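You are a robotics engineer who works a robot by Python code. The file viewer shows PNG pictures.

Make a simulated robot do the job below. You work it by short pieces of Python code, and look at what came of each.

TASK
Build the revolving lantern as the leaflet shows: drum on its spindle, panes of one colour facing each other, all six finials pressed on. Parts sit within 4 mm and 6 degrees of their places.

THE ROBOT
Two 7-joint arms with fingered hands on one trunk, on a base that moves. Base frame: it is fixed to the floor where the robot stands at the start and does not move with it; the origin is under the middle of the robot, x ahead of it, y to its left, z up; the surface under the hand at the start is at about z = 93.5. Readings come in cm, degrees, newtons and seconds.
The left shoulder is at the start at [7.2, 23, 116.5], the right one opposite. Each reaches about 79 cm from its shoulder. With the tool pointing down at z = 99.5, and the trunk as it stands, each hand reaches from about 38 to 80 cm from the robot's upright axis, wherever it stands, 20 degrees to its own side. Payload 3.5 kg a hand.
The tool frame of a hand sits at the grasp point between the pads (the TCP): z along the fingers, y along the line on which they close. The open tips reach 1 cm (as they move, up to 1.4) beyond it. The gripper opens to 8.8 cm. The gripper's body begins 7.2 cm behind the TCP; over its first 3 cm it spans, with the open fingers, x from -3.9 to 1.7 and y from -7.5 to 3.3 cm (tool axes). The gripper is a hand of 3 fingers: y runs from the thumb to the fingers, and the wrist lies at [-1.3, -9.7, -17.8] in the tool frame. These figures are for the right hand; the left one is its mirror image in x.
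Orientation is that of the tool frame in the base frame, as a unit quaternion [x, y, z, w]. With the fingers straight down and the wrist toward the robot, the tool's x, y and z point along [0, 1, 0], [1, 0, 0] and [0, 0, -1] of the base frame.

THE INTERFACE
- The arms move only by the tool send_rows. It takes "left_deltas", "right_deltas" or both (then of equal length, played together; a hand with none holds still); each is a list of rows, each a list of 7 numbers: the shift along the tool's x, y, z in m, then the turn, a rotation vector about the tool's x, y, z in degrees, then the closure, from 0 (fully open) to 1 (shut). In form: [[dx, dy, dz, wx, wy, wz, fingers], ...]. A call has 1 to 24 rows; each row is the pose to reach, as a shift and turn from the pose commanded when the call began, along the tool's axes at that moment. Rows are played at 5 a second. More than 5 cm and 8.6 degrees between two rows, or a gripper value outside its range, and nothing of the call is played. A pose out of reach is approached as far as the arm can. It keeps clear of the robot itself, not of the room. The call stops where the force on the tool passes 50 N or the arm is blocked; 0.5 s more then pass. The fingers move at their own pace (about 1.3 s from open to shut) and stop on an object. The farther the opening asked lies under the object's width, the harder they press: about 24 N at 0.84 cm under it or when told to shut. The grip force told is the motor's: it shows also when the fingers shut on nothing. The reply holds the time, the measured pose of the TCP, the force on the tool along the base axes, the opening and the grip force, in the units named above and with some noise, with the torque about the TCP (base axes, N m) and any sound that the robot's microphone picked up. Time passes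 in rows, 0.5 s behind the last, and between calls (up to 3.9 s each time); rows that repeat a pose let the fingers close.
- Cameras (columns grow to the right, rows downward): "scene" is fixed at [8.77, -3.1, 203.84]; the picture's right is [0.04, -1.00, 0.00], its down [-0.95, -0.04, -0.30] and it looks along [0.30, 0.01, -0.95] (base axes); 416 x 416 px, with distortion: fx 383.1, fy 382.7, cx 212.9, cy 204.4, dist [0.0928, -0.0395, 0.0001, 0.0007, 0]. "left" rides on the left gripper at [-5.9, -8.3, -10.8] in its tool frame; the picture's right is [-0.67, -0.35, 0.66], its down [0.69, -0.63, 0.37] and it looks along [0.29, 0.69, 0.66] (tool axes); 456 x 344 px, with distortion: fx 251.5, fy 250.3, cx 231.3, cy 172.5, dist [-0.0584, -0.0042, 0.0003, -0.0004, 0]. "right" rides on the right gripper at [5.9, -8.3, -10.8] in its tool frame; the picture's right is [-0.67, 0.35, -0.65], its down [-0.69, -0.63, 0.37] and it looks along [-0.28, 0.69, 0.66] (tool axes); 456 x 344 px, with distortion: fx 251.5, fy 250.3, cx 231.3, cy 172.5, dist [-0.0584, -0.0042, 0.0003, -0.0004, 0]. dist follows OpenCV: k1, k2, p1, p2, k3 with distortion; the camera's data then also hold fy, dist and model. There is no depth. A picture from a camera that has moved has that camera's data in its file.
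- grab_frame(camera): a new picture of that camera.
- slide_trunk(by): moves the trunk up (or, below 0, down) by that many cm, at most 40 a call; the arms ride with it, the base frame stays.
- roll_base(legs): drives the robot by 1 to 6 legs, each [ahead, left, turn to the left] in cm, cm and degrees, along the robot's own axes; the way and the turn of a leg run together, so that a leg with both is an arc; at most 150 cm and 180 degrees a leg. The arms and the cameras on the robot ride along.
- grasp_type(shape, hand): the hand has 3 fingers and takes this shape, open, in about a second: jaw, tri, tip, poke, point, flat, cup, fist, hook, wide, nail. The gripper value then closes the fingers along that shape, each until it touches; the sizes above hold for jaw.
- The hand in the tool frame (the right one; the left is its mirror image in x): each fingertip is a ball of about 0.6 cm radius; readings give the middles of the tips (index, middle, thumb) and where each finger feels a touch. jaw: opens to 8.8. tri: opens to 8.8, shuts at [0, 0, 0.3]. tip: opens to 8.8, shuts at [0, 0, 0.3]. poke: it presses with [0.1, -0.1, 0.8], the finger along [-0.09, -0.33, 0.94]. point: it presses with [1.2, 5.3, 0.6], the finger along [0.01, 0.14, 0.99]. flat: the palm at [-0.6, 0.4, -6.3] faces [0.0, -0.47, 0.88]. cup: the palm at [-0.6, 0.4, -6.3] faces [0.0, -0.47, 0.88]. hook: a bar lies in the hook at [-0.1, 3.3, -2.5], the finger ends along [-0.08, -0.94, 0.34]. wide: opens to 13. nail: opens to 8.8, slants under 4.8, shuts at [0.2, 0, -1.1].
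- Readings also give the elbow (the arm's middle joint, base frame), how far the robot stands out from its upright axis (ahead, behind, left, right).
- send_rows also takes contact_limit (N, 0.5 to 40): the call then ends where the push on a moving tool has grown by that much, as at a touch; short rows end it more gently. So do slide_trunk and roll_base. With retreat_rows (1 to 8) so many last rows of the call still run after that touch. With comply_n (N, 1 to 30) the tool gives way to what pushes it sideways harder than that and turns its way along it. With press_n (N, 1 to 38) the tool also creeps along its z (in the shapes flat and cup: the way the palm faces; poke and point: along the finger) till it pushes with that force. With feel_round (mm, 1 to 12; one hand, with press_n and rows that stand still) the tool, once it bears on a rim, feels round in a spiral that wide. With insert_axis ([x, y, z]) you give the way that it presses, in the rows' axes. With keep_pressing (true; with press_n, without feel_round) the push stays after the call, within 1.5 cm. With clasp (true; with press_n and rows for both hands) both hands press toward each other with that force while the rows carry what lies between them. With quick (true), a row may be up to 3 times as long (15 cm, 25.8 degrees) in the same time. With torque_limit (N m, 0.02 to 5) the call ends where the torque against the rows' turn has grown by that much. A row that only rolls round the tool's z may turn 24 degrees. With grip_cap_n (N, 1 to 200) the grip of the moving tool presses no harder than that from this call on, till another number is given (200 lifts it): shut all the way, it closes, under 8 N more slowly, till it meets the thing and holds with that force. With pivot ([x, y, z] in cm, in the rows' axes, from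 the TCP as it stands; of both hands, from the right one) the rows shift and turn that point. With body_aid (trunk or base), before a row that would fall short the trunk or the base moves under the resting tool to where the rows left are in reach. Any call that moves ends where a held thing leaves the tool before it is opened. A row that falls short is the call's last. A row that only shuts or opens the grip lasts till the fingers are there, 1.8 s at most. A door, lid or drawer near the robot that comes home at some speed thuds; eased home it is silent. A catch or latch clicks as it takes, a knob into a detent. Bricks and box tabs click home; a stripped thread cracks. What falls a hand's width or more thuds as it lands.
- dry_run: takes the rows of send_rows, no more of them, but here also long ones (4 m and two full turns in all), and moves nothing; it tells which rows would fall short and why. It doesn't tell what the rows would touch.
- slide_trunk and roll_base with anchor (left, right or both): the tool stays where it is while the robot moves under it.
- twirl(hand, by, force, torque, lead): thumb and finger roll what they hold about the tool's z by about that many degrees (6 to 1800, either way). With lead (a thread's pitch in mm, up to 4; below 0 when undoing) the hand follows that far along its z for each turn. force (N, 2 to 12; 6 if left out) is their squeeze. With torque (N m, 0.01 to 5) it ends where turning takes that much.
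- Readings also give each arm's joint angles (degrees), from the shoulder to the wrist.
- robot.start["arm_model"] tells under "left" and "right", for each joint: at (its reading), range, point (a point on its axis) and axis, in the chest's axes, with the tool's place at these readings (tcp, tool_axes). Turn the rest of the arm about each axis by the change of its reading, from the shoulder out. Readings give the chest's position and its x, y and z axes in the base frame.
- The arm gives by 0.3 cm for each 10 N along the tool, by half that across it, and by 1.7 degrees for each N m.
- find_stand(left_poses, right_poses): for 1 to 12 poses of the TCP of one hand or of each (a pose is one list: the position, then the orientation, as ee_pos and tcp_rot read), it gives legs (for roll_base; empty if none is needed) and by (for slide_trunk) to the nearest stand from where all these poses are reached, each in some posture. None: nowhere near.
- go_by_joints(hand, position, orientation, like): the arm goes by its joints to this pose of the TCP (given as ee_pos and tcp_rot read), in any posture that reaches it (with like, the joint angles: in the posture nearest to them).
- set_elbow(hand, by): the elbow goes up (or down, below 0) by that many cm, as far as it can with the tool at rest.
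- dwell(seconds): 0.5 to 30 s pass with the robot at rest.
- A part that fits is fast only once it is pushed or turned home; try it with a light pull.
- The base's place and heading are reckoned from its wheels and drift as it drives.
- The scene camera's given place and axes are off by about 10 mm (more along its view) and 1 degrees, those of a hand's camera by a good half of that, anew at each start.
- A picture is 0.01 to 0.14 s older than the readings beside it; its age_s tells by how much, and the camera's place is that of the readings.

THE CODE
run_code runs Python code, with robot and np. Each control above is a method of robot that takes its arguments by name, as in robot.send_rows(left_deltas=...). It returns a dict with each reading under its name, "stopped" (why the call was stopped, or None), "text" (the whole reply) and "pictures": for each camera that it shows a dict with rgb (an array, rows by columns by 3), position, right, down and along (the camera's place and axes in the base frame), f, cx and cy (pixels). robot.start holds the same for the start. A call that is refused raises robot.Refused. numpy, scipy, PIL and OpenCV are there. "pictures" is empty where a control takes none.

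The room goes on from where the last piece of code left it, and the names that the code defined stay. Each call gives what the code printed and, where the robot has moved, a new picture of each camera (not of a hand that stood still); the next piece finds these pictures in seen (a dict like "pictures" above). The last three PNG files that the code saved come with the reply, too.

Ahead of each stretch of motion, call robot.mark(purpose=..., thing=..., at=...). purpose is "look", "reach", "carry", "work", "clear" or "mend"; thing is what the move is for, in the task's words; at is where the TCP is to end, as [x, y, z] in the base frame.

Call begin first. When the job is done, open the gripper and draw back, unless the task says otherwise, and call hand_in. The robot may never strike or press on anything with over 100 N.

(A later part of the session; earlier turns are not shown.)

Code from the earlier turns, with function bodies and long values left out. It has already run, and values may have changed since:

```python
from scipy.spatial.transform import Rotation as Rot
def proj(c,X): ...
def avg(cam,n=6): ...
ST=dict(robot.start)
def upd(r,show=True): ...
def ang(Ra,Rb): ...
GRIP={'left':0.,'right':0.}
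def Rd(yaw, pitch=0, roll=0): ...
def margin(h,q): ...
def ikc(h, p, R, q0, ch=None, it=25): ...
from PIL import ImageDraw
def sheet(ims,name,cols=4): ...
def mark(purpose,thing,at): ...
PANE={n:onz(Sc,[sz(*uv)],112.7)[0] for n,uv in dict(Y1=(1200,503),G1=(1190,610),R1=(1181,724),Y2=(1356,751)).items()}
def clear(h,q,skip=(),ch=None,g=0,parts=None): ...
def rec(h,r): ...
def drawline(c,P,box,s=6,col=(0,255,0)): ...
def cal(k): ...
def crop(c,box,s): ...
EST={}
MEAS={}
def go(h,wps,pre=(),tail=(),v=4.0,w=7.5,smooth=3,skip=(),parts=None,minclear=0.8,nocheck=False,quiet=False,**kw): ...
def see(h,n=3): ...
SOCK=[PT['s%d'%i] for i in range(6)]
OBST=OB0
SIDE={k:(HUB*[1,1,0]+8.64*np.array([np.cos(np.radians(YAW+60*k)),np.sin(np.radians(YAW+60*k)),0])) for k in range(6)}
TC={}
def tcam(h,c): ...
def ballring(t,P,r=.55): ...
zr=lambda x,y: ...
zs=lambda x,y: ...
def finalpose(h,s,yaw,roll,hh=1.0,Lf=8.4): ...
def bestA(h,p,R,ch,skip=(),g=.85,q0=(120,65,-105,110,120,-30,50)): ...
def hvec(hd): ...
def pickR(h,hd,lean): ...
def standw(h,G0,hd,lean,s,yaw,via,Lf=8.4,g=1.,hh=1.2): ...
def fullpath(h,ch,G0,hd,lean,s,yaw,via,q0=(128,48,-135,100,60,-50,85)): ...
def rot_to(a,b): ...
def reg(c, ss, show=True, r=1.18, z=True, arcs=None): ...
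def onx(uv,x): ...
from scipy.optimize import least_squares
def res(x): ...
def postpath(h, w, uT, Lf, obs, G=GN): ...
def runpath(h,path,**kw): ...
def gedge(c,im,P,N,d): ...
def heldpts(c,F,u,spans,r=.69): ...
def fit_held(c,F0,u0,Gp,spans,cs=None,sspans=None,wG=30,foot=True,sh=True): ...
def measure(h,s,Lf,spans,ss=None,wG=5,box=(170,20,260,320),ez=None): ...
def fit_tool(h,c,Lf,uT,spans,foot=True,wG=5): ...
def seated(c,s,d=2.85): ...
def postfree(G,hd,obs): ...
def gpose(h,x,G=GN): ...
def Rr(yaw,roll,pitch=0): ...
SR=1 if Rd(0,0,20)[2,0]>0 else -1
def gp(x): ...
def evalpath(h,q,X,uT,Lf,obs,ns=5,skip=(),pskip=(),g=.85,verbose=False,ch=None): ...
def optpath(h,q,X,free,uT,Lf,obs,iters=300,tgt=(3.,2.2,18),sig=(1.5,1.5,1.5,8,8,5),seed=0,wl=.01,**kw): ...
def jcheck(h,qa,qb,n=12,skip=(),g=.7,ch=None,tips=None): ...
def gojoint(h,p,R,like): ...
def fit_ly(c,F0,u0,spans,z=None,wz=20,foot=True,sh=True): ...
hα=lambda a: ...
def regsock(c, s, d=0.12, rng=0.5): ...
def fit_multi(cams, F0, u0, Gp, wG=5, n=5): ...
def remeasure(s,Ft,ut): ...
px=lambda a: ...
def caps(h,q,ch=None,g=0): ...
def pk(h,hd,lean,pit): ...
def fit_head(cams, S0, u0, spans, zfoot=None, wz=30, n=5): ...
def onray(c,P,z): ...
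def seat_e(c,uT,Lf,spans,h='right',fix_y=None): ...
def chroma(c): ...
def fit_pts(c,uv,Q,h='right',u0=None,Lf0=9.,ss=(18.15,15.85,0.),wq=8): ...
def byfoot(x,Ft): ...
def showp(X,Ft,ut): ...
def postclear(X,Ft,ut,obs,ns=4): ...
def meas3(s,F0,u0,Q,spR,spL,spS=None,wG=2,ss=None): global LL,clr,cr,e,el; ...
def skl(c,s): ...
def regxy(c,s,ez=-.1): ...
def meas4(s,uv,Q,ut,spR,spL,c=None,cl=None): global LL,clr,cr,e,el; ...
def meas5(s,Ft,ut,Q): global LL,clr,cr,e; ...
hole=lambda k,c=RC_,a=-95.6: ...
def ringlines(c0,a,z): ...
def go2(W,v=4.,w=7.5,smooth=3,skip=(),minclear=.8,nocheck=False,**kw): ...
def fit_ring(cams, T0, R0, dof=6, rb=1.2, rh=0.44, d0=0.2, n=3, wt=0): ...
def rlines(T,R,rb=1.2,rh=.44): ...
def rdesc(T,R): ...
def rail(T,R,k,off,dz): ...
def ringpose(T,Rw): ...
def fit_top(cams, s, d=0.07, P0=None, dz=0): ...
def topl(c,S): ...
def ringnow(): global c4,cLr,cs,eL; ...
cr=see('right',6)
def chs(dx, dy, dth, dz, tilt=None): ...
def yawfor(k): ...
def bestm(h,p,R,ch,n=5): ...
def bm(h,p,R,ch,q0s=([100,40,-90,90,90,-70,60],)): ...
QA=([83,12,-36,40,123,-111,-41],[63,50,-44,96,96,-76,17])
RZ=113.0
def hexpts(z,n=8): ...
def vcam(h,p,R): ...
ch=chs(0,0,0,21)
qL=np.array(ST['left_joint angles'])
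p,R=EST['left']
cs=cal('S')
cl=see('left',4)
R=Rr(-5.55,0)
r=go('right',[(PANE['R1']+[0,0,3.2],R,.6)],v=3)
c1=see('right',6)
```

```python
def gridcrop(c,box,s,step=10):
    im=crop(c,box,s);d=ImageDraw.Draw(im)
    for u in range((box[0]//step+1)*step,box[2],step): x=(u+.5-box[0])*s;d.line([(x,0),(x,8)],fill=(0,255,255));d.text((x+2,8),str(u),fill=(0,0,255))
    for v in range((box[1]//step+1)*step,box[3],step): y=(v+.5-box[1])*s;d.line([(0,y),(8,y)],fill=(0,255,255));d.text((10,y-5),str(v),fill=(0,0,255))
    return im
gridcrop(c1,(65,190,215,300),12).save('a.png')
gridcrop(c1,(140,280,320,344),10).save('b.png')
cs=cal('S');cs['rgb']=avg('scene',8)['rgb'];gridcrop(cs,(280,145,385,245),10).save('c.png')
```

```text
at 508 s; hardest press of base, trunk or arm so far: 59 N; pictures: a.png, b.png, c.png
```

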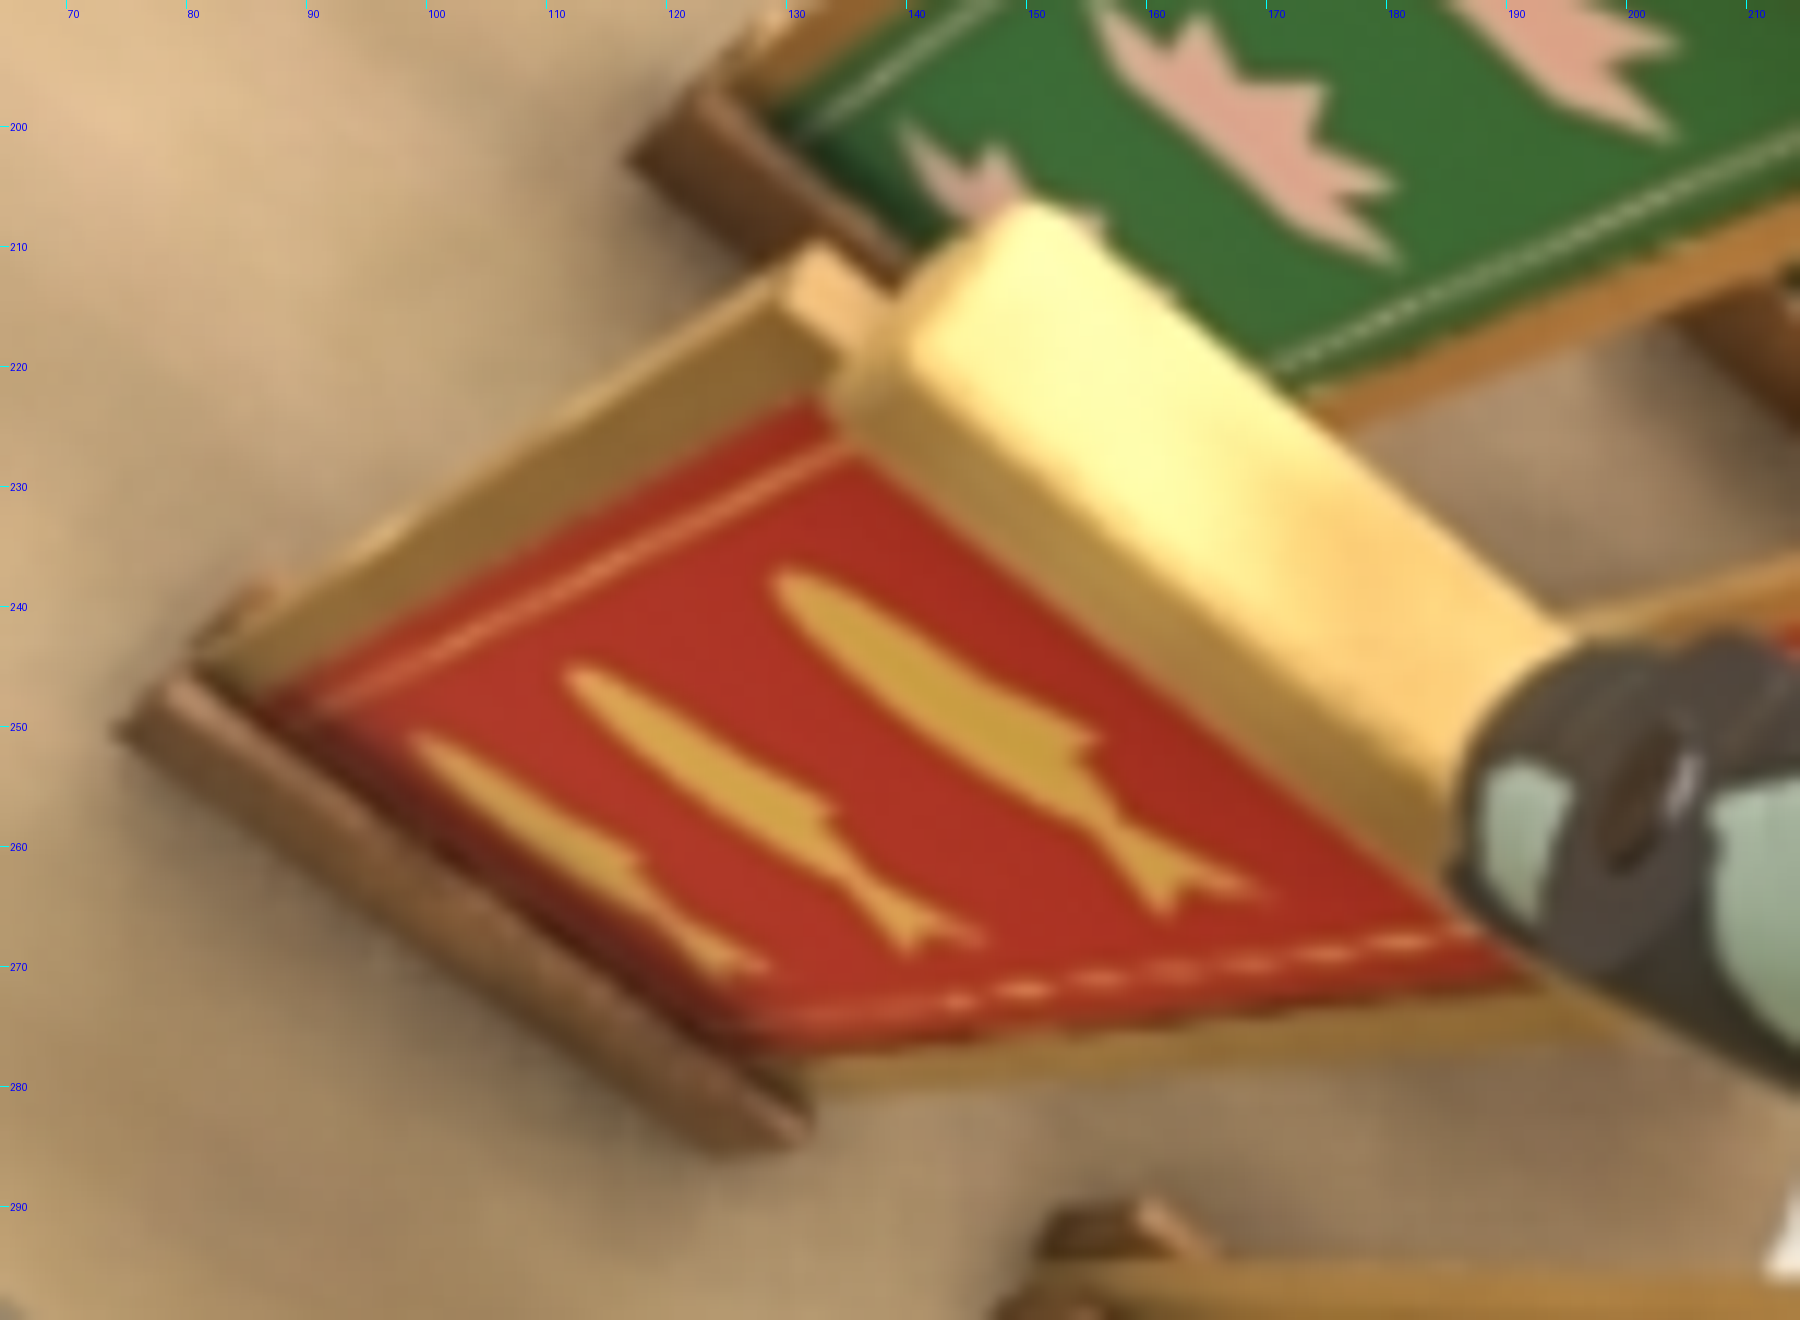

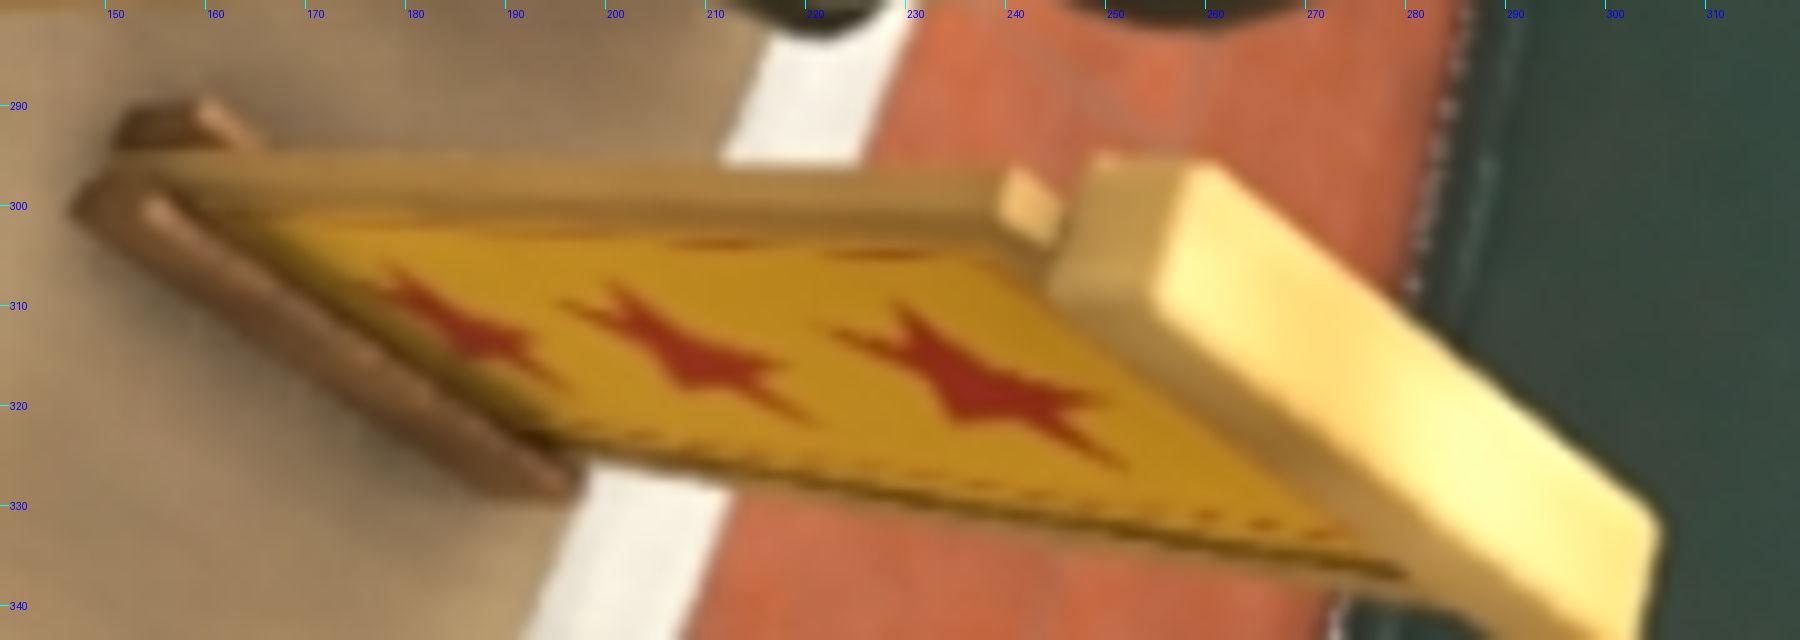

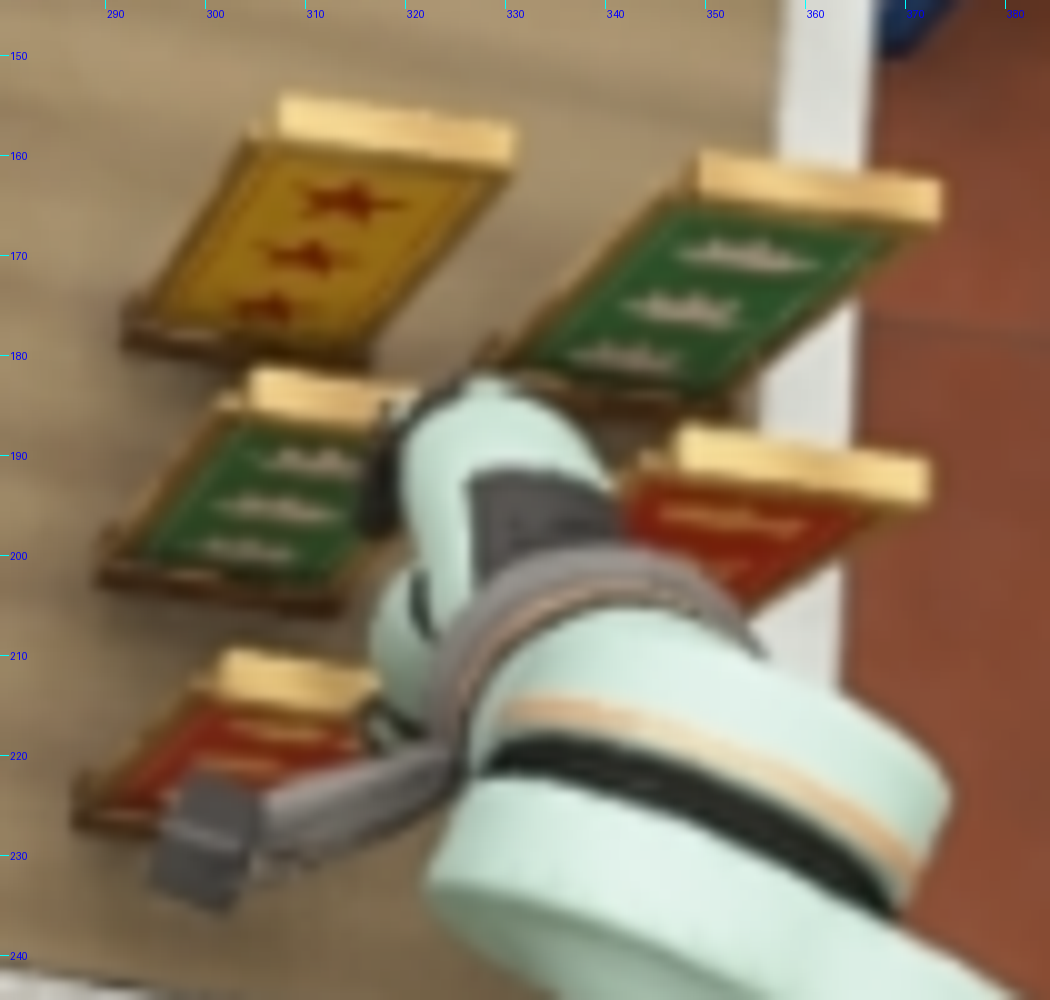

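```python
cG=cr  # earlier right picture
def PR(yaw,ln=0,lu=0):  # columns u,n,z ; ln = lean (deg) of top toward +n, lu toward +u
    n=hvec(yaw);u=hvec(yaw+90);R=np.c_[u,n,[0,0,1.]]
    return Rot.from_rotvec(np.radians(ln)*u-np.radians(lu)*n).as_matrix()@R
def pp(T,Rw,v): return T+Rw@np.array(v,float)
def res(x,show=False):
    Lh,th,hh,Wf,tf,df=x[:6];zt=x[6];o=[]
    poses={n:(np.array([x[7+3*i],x[8+3*i],zt]),PR(-5.55,x[9+3*i])) for i,n in enumerate(['R1','Y2','G1','G2'])}
    def P(c,n,v,uv,w=1): o.extend(w*(proj(c,pp(*poses[n],v))[0]-uv))
    def Ln(c,n,a,b,uvs):
        A,B=proj(c,[pp(*poses[n],a),pp(*poses[n],b)]);X=np.linspace(pp(*poses[n],a),pp(*poses[n],b),80);U=proj(c,X)
        for uv in uvs:
            i=min(np.argmin(np.linalg.norm(U-uv,axis=1)),78);d=U[i+1]-U[i];d/=np.linalg.norm(d);e=uv-U[i];o.append(d[0]*e[1]-d[1]*e[0])
    L,t,W,f=Lh/2,th/2,Wf/2,tf/2
    P(c1,'R1',(L,t,0),(150.3,205.3));P(c1,'R1',(L,-t,0),(139,219));P(c1,'R1',(L,-t,-hh),(132,223.7));P(c1,'R1',(W,f,-df),(133,209.3));P(c1,'R1',(W,-f,-df),(128.8,214.5))
    Ln(c1,'R1',(W,f,-df),(W,f,-18),[(90,238.3),(110,224.5)]);Ln(c1,'R1',(-W,-f,-df),(-W,-f,-18),[(135,280.7),(195,275.8)])
    Ln(c1,'R1',(L,t,0),(-L,t,0),[(165,216.3),(194,241)]);Ln(c1,'R1',(L,-t,-hh),(-L,-t,-hh),[(140,230),(184,264.8)])
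    P(c1,'Y2',(L,t,0),(260,294.8));P(c1,'Y2',(L,-t,0),(254,309.5));P(c1,'Y2',(-L,t,0),(306.3,331.3));P(c1,'Y2',(L,t,-hh),(248.5,294.8));P(c1,'Y2',(L,-t,-hh),(244,309.5));P(c1,'Y2',(W,f,-df),(240.5,296.2));P(c1,'Y2',(W,-f,-df),(239,301.5))
    Ln(c1,'Y2',(W,f,-df),(W,f,-18),[(170,294.6),(220,295.9)]);Ln(c1,'Y2',(-W,-f,-df),(-W,-f,-18),[(200,326),(275,338.8)])
    P(c1,'G1',(L,t,0),(201.5,140.3));P(c1,'G1',(L,-t,0),(195,148),.7)
    k=lambda a,b:(130+a/7-.5,260+b/7-.5)
    P(cG,'G1',(L,-t,0),k(685,132),.7);P(cG,'G1',(-L,t,0),k(1008,380));P(cG,'G1',(-L,-t,0),k(960,455))
    P(cG,'G2',(L,-t,0),k(1360,280));P(cG,'G2',(L,t,0),k(1393,226));P(cG,'G2',(-L,t,0),k(1630,490));P(cG,'G2',(-L,-t,0),k(1603,542))
    for v,uv in zip([(L,t,0),(-L,t,0),(-L,-t,0),(L,-t,0)],[(349.3,159.3),(373.8,162.3),(373.6,166.8),(349,163.5)]):P(cs,'G2',v,uv,1.5)
    P(cs,'G1',(L,t,0),(304.5,181),1.5);P(cs,'R1',(L,t,0),(301.5,209.2),1.5);P(cs,'R1',(L,-t,0),(301.2,214),1.5)
    o.extend([x[15]*2,x[18]*2,x[9]*.3,x[12]*.3])
    return np.array(o)
x0=[6,1.2,1.2,7,.4,1.2,112.95]+sum([[*PANE[n][:2],0] for n in['R1','Y2','G1','G2']],[])
s=least_squares(res,x0);print(s.x.round(2));print(s.fun.round(1));xp=s.x
```

```text
[  6.04   1.21   1.26   7.04   0.43   1.46 112.44  33.86 -25.45  -2.88  32.79 -36.18  -3.18  41.29 -26.22  -0.04  47.73 -37.55  -0.05]
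[ 0.4 -0.5  0.3  0.4 -0.  -0.2 -0.4  0.4 -0.3  0.1 -0.3  0.2  0.2  0.  -0.3  0.2  0.2  0.6 -0.2 -0.   0.8  0.9 -1.1 -0.6  0.1 -0.1 -0.6  0.1  0.6
 -0.1  0.1 -0.1  0.1 -0.1  0.1 -0.1 -0.9  1.2 -0.5  1.2 -1.  -1.9  0.7 -0.1  1.7 -0.5  1.6 -0.4 -0.  -0.6 -0.6 -1.   1.   0.4 -0.2  0.5 -0.1  0.7
 -0.1  0.6 -0.1  0.8 -0.4  0.6 -0.2  0.5 -0.4  0.4 -0.1 -0.1 -0.9 -1. ]
at 508 s; hardest press of base, trunk or arm so far: 59 N; pictures: none, as the robot has not moved
```

```python
NM=['R1','Y2','G1','G2','R2','Y1']
def res(x,show=False):
    Lh,th,hh,Wf,tf,df,H,RL,RO,RI,RH=x[:11];o=[];zb=94.45
    B={n:np.array([x[11+3*i],x[12+3*i],zb]) for i,n in enumerate(NM)};R0=PR(-5.55)
    poses={n:(B[n]+PR(-5.55,x[13+3*i])@[0,0,H],PR(-5.55,x[13+3*i])) for i,n in enumerate(NM)}
    ca=dict(c1);ca['position']=c1['position']-x[29:32];cb=dict(cG);cb['position']=cG['position']-x[32:35]
    def P(c,n,v,uv,w=1): o.extend(w*(proj(c,pp(*poses[n],v))[0]-uv))
    def Hd(c,n,v,uv,w=1): o.extend(w*(proj(c,pp(B[n],R0,v))[0]-uv))
    def Ln(c,n,a,b,uvs):
        X=np.linspace(pp(*poses[n],a),pp(*poses[n],b),80);U=proj(c,X)
        for uv in uvs:
            i=min(np.argmin(np.linalg.norm(U-uv,axis=1)),78);d=U[i+1]-U[i];d/=np.linalg.norm(d);e=uv-U[i];o.append(d[0]*e[1]-d[1]*e[0])
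    L,t,W,f=Lh/2,th/2,Wf/2,tf/2;l=RL/2
    P(ca,'R1',(L,t,0),(150.3,205.3));P(ca,'R1',(L,-t,0),(139,219));P(ca,'R1',(L,-t,-hh),(132,223.7));P(ca,'R1',(W,f,-df),(133,209.3));P(ca,'R1',(W,-f,-df),(128.8,214.5))
    Ln(ca,'R1',(W,f,-df),(W,f,-18),[(90,238.3),(110,224.5)]);Ln(ca,'R1',(-W,-f,-df),(-W,-f,-18),[(135,280.7),(195,275.8)])
    Ln(ca,'R1',(L,t,0),(-L,t,0),[(165,216.3),(194,241)]);Ln(ca,'R1',(L,-t,-hh),(-L,-t,-hh),[(140,230),(184,264.8)])
    P(ca,'Y2',(L,t,0),(260,294.8));P(ca,'Y2',(L,-t,0),(254,309.5));P(ca,'Y2',(-L,t,0),(306.3,331.3));P(ca,'Y2',(L,t,-hh),(248.5,294.8));P(ca,'Y2',(L,-t,-hh),(244,309.5));P(ca,'Y2',(W,f,-df),(240.5,296.2));P(ca,'Y2',(W,-f,-df),(239,301.5))
    Ln(ca,'Y2',(W,f,-df),(W,f,-18),[(170,294.6),(220,295.9)]);Ln(ca,'Y2',(-W,-f,-df),(-W,-f,-18),[(200,326),(275,338.8)])
    P(ca,'G1',(L,t,0),(201.5,140.3));P(ca,'G1',(L,-t,0),(195,148),.7);P(ca,'Y1',(L,t,0),(232.5,101.5),.7)
    k=lambda a,b:(130+a/7-.5,260+b/7-.5)
    P(cb,'G1',(L,-t,0),k(685,132),.7);P(cb,'G1',(-L,t,0),k(1008,380));P(cb,'G1',(-L,-t,0),k(960,455))
    P(cb,'G2',(L,-t,0),k(1360,280));P(cb,'G2',(L,t,0),k(1393,226));P(cb,'G2',(-L,t,0),k(1630,490));P(cb,'G2',(-L,-t,0),k(1603,542))
    for n,U in (('G2',[(349.3,159.3),(373.8,162.3),(373.6,166.8),(349,163.5)]),('R2',[(347.2,187),(372.5,190.2),(372.3,195),(347,191.5)]),('Y1',[(307.4,153.7),(331.2,157),(331,161.3),(307.2,157.8)])):
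        for v,uv in zip([(L,t,0),(-L,t,0),(-L,-t,0),(L,-t,0)],U):P(cs,n,v,uv,1.5)
    P(cs,'G1',(L,t,0),(304.5,181),1.5);P(cs,'R1',(L,t,0),(301.5,209.2),1.5);P(cs,'R1',(L,-t,0),(301.2,214),1.5)
    Hd(ca,'R1',(l,-RO,0),(73.5,250.5));Hd(ca,'R1',(l,-RO,RH),(78,247.5));Hd(ca,'R1',(l,-RI,RH),(79.8,245.3));Hd(ca,'R1',(-l,-RO,0),(123.5,286.3));Hd(ca,'R1',(-l,-RO,RH),(131,285.3));Hd(ca,'R1',(l,RO,RH),(87.5,237.5),.5)
    Hd(ca,'Y2',(l,-RO,0),(146,300.5));Hd(ca,'Y2',(l,-RO,RH),(153.5,301));Hd(ca,'Y2',(l,-RI,RH),(155,298.7));Hd(ca,'Y2',(-l,-RO,0),(188,329.5));Hd(ca,'Y2',(l,RO,0),(152.3,290));Hd(ca,'Y2',(l,RO,RH),(160.5,288.7));Hd(ca,'Y2',(l,RI,RH),(159.3,291.3))
    Hd(ca,'G1',(l,-RO,0),(116.3,202.8));Hd(cb,'G1',(l,-RO,0),k(255,245));Hd(cb,'G1',(-l,-RO,0),k(478,505))
    Hd(cs,'Y1',(l,-RO,0),(291.5,179.7));Hd(cs,'G1',(l,-RO,0),(289,202.8));Hd(cs,'G1',(-l,-RO,0),(313,206.2));Hd(cs,'R1',(l,-RO,0),(286.5,227.3))
    d=B['Y2']-B['R1'];o.extend(5*(B['G2']-B['Y1']-d)[:2]);o.extend(5*(B['R2']-B['G1']-d)[:2]);o.extend((x[29:35]-[-.1,.2,-.08]*2)/.12)
    if show: return poses,B
    return np.array(o)
x0=[6,1.2,1.2,7,.4,1.4,18,7.4,.8,.4,1.5]+sum([[*PANE[n][:2],-2] for n in NM],[])+[0]*6
s=least_squares(res,x0);xp=s.x;print(xp[:11].round(2),xp[11:29].reshape(6,3).round(2),xp[29:].round(2));print(s.fun.round(1))
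PP,PB=res(xp,True);print({n:PP[n][0].round(2) for n in NM})
```

```text
[ 5.96  1.17  1.21  6.9   0.41  1.42 18.46  7.12  0.75  0.47  2.19] [[ 34.77 -25.54  -2.99]
 [ 33.75 -35.98  -3.07]
 [ 42.28 -26.32  -3.33]
 [ 48.73 -37.52  -3.45]
 [ 41.27 -36.75  -3.36]
 [ 49.72 -27.1   -3.21]] [-0.14  0.14 -0.06 -0.19  0.17 -0.16]
[ 0.2 -0.5  0.1  0.3 -0.1 -0.4 -0.4  0.5 -0.2  0.1 -0.3  0.2  0.2  0.4 -0.4  0.1  0.3  0.7 -0.4 -0.2  0.6  0.6 -0.8 -0.3  0.  -0.2 -0.7 -0.1  0.5
 -0.   0.1 -0.2  0.3  0.   0.4  0.   0.1 -0.3 -0.1  0.3  0.1 -0.2 -1.8 -1.6  0.   0.5  0.7  0.   1.  -0.2 -0.2 -0.3 -0.7 -0.7  0.4  0.6  0.2  0.2
 -0.1  0.3 -0.3  0.2  0.1  0.4  0.5 -0.  -0.3  0.2 -0.4 -0.2  0.2 -0.   0.3  0.1  0.1 -0.2 -0.2 -0.2 -0.1  0.4  0.4  0.2  0.7  0.2  0.5 -0.1 -0.1
  0.2 -0.2  0.1 -0.1  0.1  0.5 -0.1 -0.1 -0.2  0.1 -0.6 -0.1  0.6  0.3 -0.2  0.1 -0.2  0.3 -0.4  0.1 -0.2 -0.1  0.2 -0.1 -0.2  0.2  0.2  0.6  0.5
  0.2  0.  -0.4 -0.2 -0.4  0.1 -0.2  0.1 -0.6  0.1  0.1  0.1  0.   0.1 -0.3 -0.5  0.2 -0.7 -0.3 -0.7]
{'R1': array([ 33.81, -25.45, 112.89]), 'Y2': array([ 32.77, -35.89, 112.88]), 'G1': array([ 41.22, -26.22, 112.88]), 'G2': array([ 47.62, -37.41, 112.88]), 'R2': array([ 40.19, -36.65, 112.88]), 'Y1': array([ 48.69, -27.  , 112.88])}
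at 508 s; hardest press of base, trunk or arm so far: 59 N; pictures: none, as the robot has not moved
```

```python
PD=dict(Lh=6.0,th=1.2,hh=1.2,Wf=6.9,tf=.4,df=1.35,H=18.45)
eR=np.array([-.14,.14,-.06])
def toolfor(Rw,roll=0):
    # tool frame for pane axes Rw (u,n,z)
    R=np.c_[Rw[:,0],Rw[:,1],-Rw[:,2]]
    return R@Rot.from_euler('y',roll*SR,degrees=True).as_matrix()
print(ang(toolfor(PR(-5.55),-18),Rr(-5.55,-18)),np.linalg.det(toolfor(PR(-5.55))))
T,Rw=PP['R1'];R=toolfor(Rw);G=T-.27*Rw[:,2]
p,Rm=MEAS['right'];EST['right']=(p-eR,Rm)
mark('reach','red pane',G)
r=go('right',[(G+1.6*Rw[:,2],R,.62,1.2),(G,R,.62,.8)],skip=('R1',),contact_limit=4)
c2=see('right',4);print(MEAS['right'][0]-eR,G)
def plines(T,Rw):
    L,t,W,f,hh,df,H=PD['Lh']/2,PD['th']/2,PD['Wf']/2,PD['tf']/2,PD['hh'],PD['df'],PD['H']
    S=[[(L,t,0),(L,-t,0)],[(L,t,0),(-L,t,0)],[(L,-t,0),(-L,-t,0)],[(-L,t,0),(-L,-t,0)],[(L,-t,-hh),(-L,-t,-hh)],[(L,-t,0),(L,-t,-hh)],[(W,f,-df),(W,f,-H)],[(-W,-f,-df),(-W,-f,-H)],[(W,-f,-H),(-W,-f,-H)],[(W,f,-H),(W,-f,-H)],[(W,f,-df),(W,-f,-df)]]
    return [np.linspace(pp(T,Rw,a),pp(T,Rw,b),12) for a,b in S]
def sh(c,e): o=dict(c);o['position']=c['position']-e;return o
drawline(sh(c2,eR),plines(T,Rw),(70,140,300,320),7).save('a.png')
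```

```text
1.993897776576255e-15 0.9999999999999999
plan 6 rows, clear (np.float64(4.2), 'fing', 'G1') margin 27 dq 3
 t 509.7 stop: - | at [ 33.6  -25.46 112.69] err [-0.22 -0.01  0.07] F [-0.1, -0.3, 0.1] open 3.45 gf 0.0 touch None
[ 33.74 -25.6  112.75] [ 33.82 -25.45 112.62]
at 510 s; hardest press of base, trunk or arm so far: 59 N; pictures: scene, right, a.png
```

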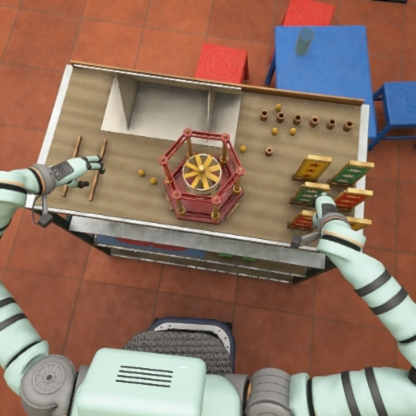

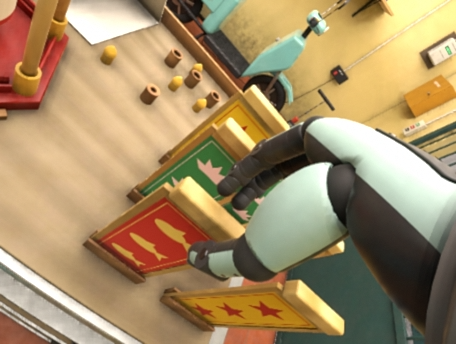

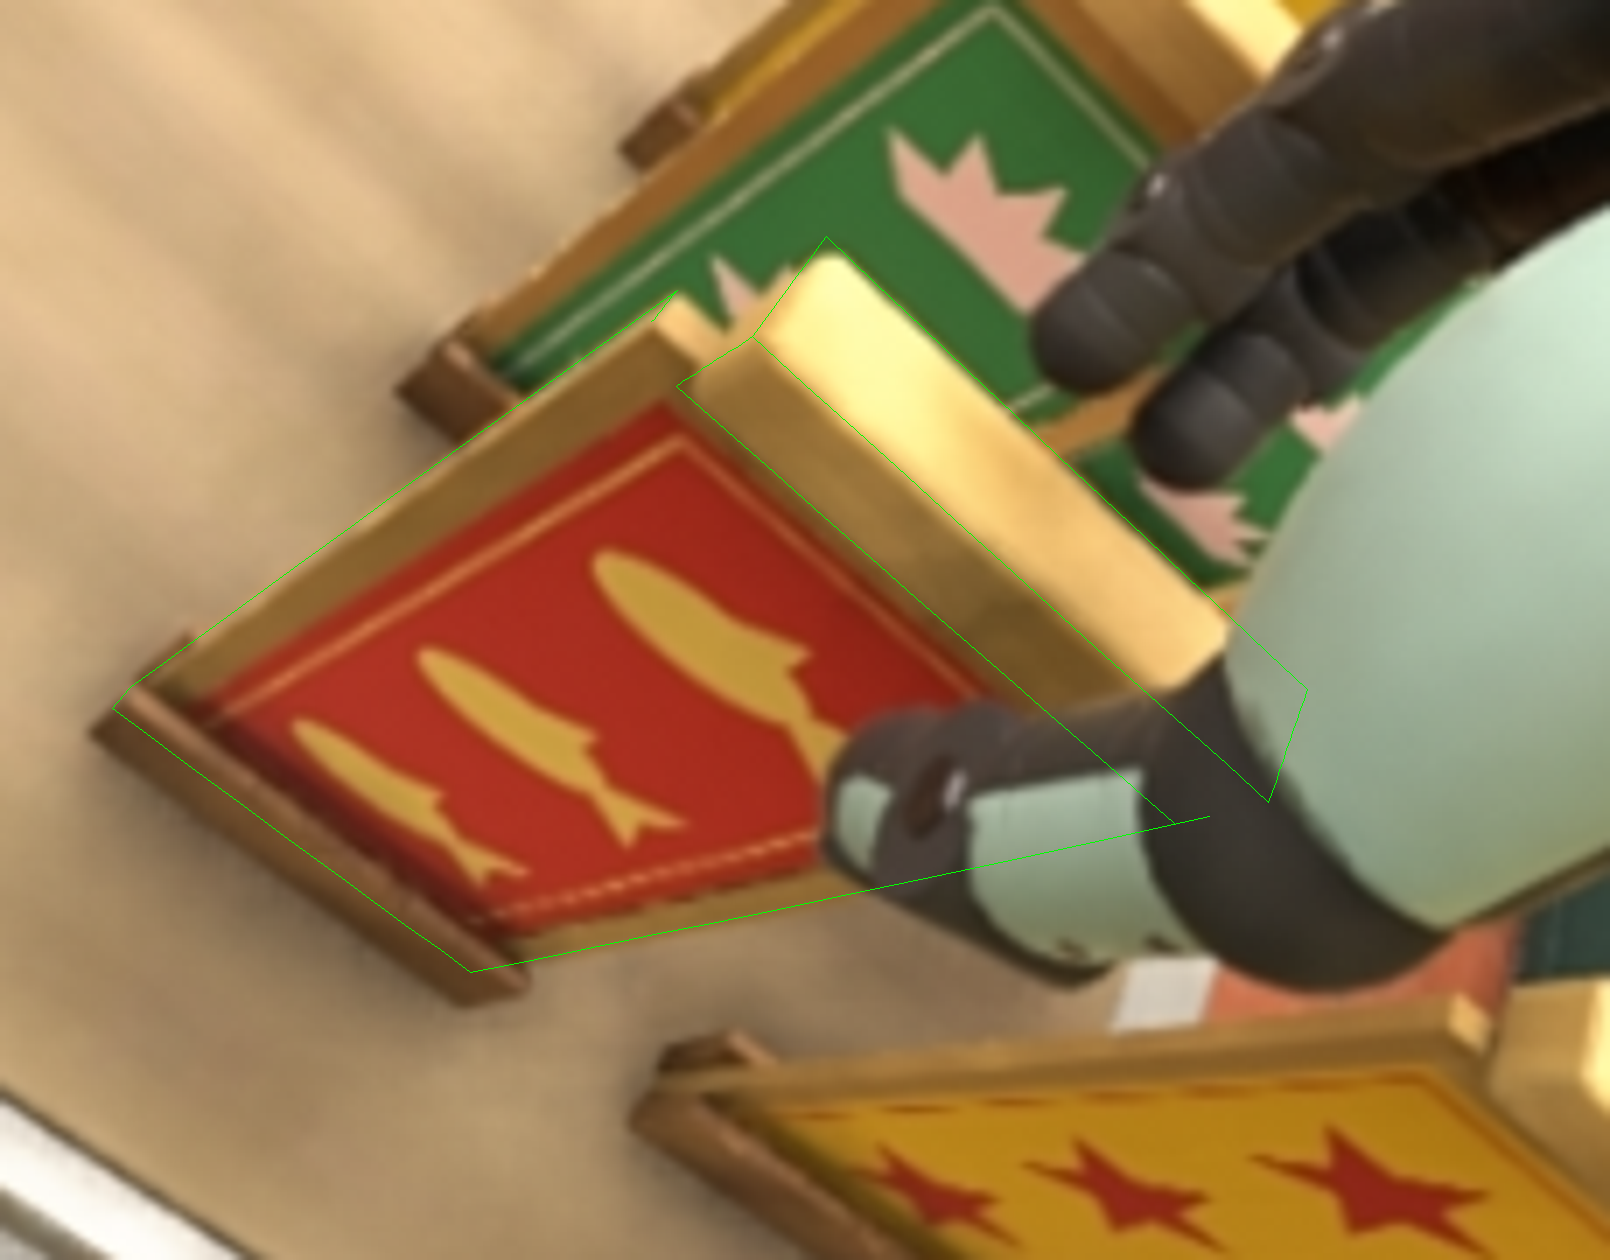

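```python
p,Rm=MEAS['right'];EST['right']=(p-eR,Rm)
G2_=G+[.12,0,-.03]
r=go('right',[(G2_,R,.7)],tail=(.85,1.,1.,1.),smooth=1,nocheck=True,grip_cap_n=16)
r=upd(robot.dwell(seconds=.6));print(r['right_opening'],r['right_grip_force'],r['right_force'],r.get('right_touch'))
c3=see('right',4);print(MEAS['right'][0]-eR)
drawline(sh(c3,eR),plines(T,Rw),(70,140,300,320),7).save('a.png')
```

```text
t 511.5 stop: - | at [ 33.97 -25.35 112.51] err [ 0.03  0.09 -0.08] F [-1.0, 0.5, 0.4] open 1.25 gf 16.1 touch [[0.53, 0.7, 0.25], [-0.99, 0.77, 0.23], [0.02, -0.5, 0.14]]
1.18 16.2 [0.2, 0.4, 0.0] [[0.51, 0.61, 0.31], [-0.95, 0.75, 0.2], [0.19, -0.47, 0.13]]
[ 34.11 -25.49 112.58]
at 512 s; hardest press of base, trunk or arm so far: 59 N; pictures: scene, right, a.png
```

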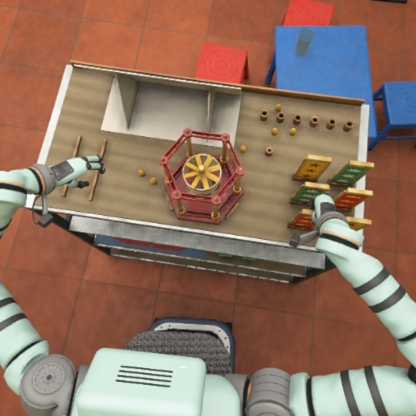

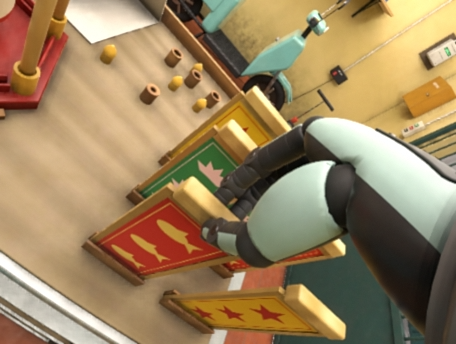

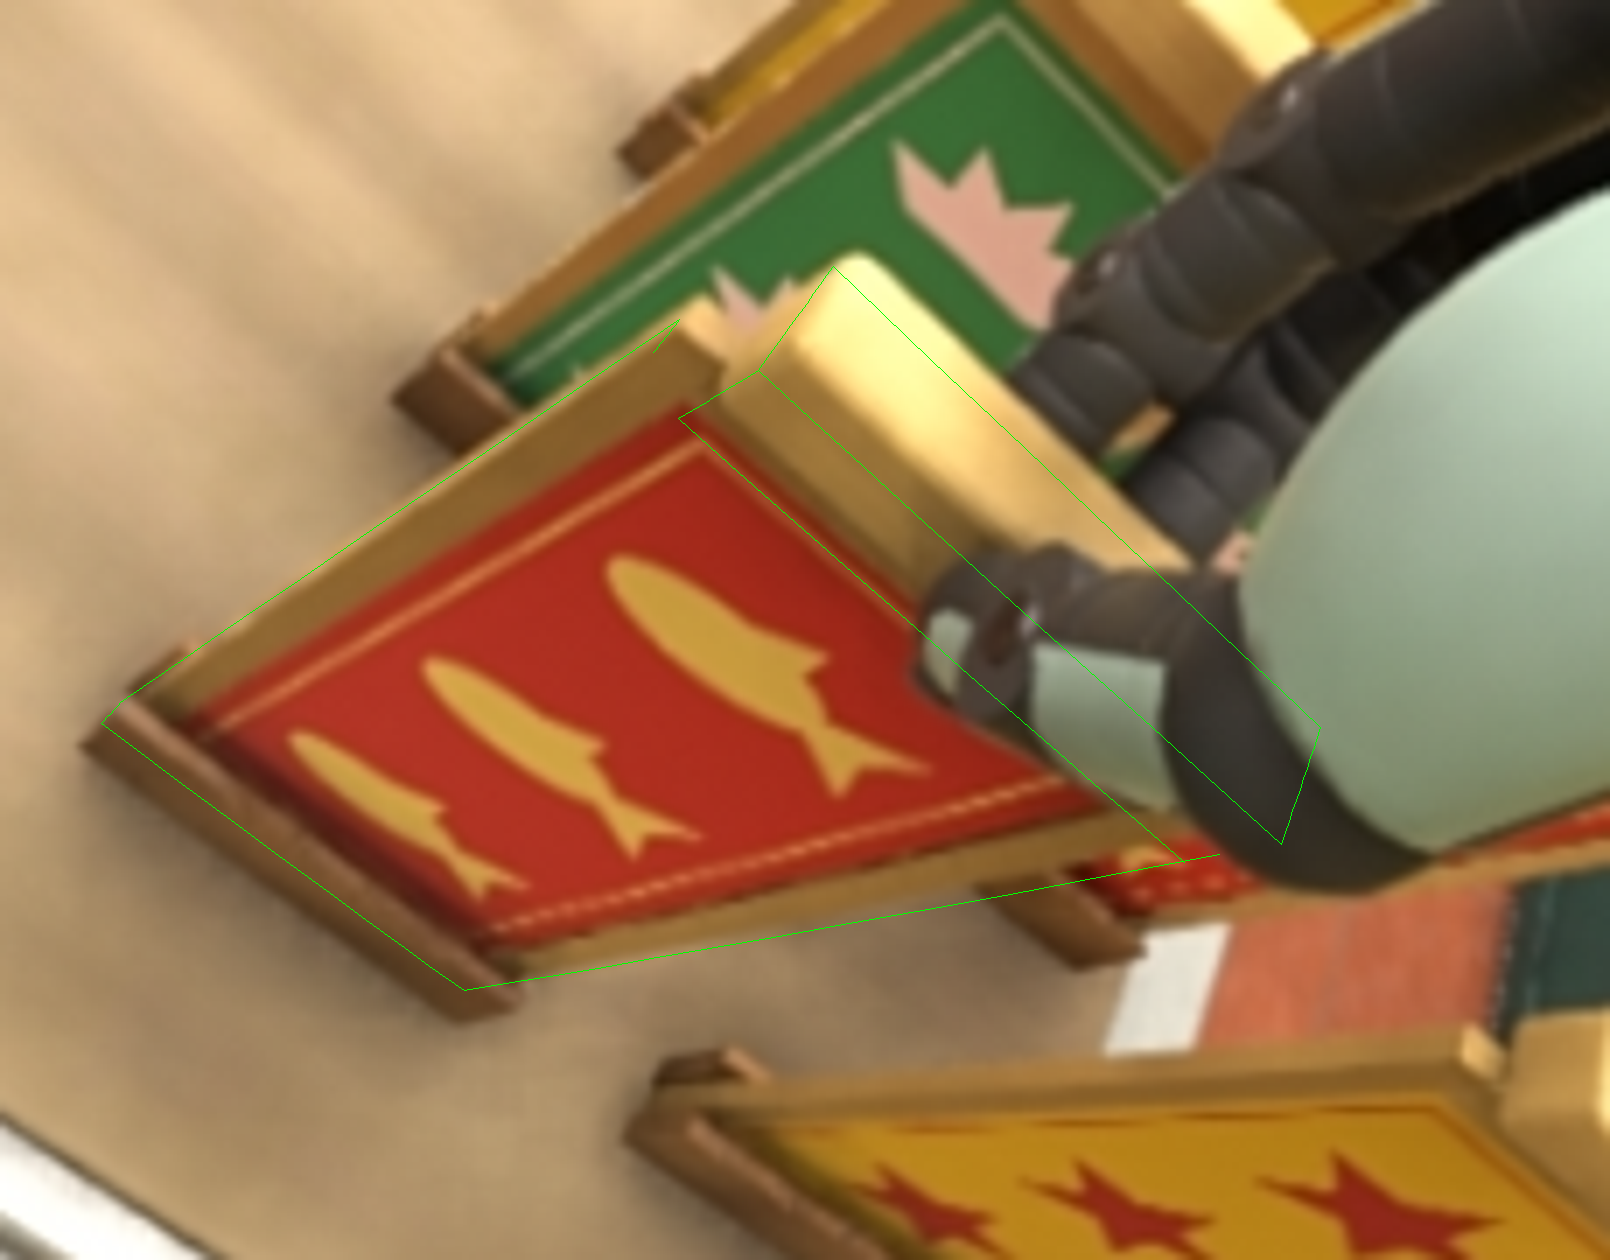

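```python
p,R=EST['right'];OBST.pop('R1')
mark('carry','red pane',SIDE[0]+[0,0,114.1])
r=go('right',[(p+3.0*PR(-5.55,-2.5)[:,2],R,1.)],v=.8,nocheck=True)
c4=see('right',5)
tc=tcam('right',c4)
Rt0=np.diag([1,1,-1.]);Tt0=np.array([0,.08,-.3])
drawline(tc,plines(Tt0,Rt0),(70,140,300,320),7).save('a.png')
```

```text
t 513.6 stop: - | at [ 33.71 -25.27 115.47] err [-0.11  0.14 -0.09] F [-0.3, 0.0, -0.1] open 1.17 gf 16.3 touch [[0.58, 0.64, 0.22], [-1.01, 0.72, 0.2], [0.13, -0.46, 0.03]]
at 514 s; hardest press of base, trunk or arm so far: 59 N; pictures: scene, right, a.png
```

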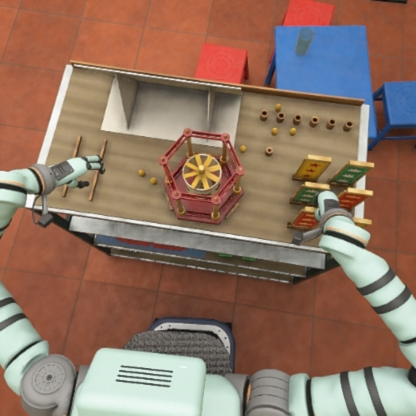

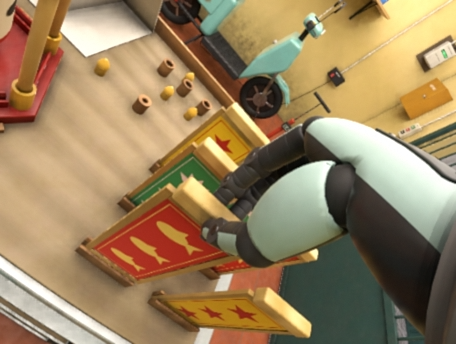

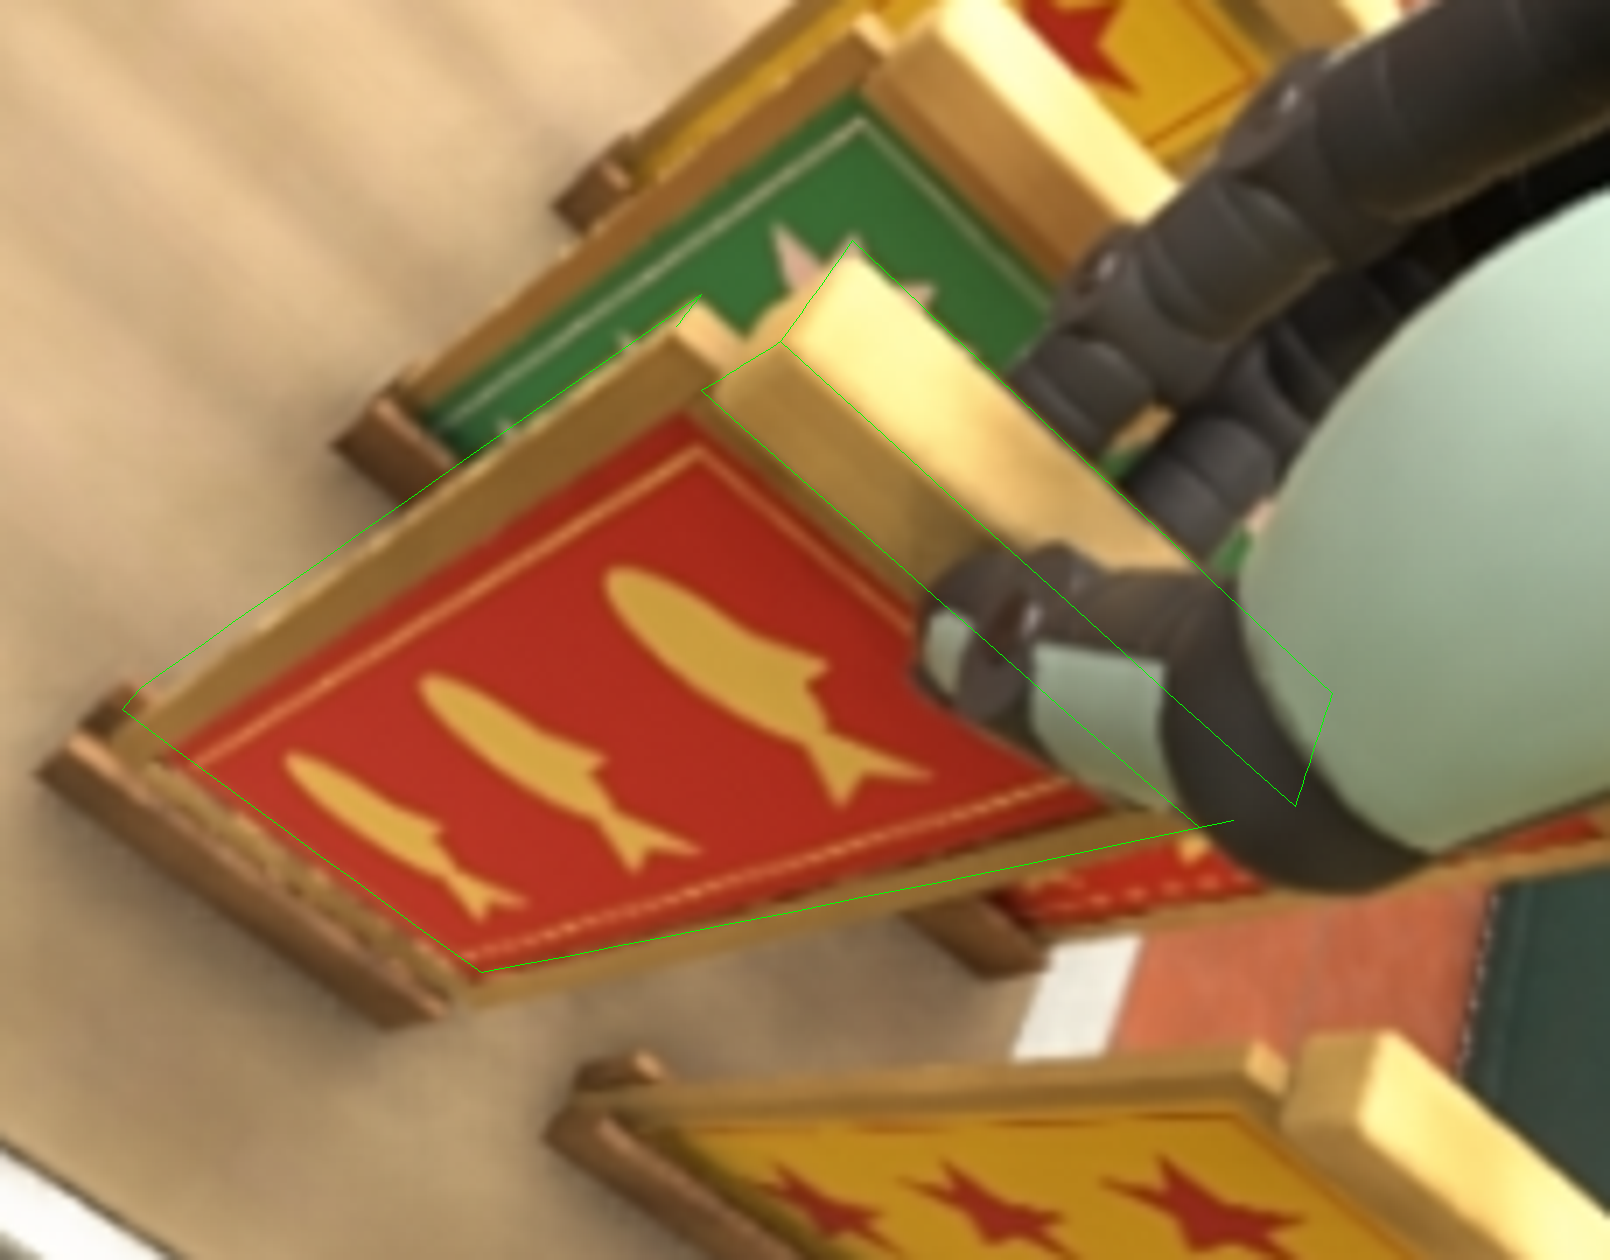

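```python
r=upd(robot.slide_trunk(by=20,anchor='left'));print(r['text'][:1500])
for h in('left','right'): EST[h]=MEAS[h]=rec(h,r)
c5=see('right',5)
drawline(tcam('right',c5),plines(Tt0,Rt0),(70,140,300,320),7).save('a.png')
```

```text
time: 517.2
left_ee_pos: [38.12, 27.84, 119.15]
left_tcp_rot: [0.919, 0.372, 0.049, 0.12]
left_force: [0.0, -0.2, -0.2]
left_ft_torque: [0.01, 0.0, 0.03]
left_opening: 3.42
left_grip_force: 0.0
left_shape: jaw
left_fingertips: [[-0.47, 2.26, 0.32], [0.85, 2.23, 0.27], [-0.01, -2.19, 0.19]]
left_joint angles: [40.3, 47.6, -16.8, 99.7, 94.7, -80.2, 12.1]
left_elbow: [6.64, 51.22, 121.47]
right_ee_pos: [33.69, -25.3, 135.48]
right_tcp_rot: [0.742, 0.67, 0.018, 0.023]
right_force: [-1.1, 0.3, 0.4]
right_ft_torque: [0.03, -0.01, -0.01]
right_opening: 1.06
right_grip_force: 16.5
right_shape: jaw
right_fingertips: [[0.45, 1.11, 0.3], [-0.92, 1.09, 0.3], [-0.05, -0.92, 0.19]]
right_touch: [[0.53, 0.54, 0.34], [-0.87, 0.7, 0.29], [-0.03, -0.49, 0.25]]
right_joint angles: [98.4, 89.8, -75.7, 106.5, 108.4, -84.6, 72.0]
right_elbow: [-0.83, -41.35, 146.89]
trunk travel left (down, up): [-41.7, 3.8]
robot x, y, heading: [-15.33, 8.14, -0.4]
stands out: [57.5, 25.9, 51.0, 56.6]
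chest position: [-17.9, 8.3, 134.13]
chest axes: [[1.0, -0.0035, -0.007], [0.0035, 1.0, 0.0003], [0.007, -0.0003, 1.0]]
hardest press of base, trunk or arm so far: 59 N
stops so far: 1
at 517 s; hardest press of base, trunk or arm so far: 59 N; pictures: scene, right, a.png
```

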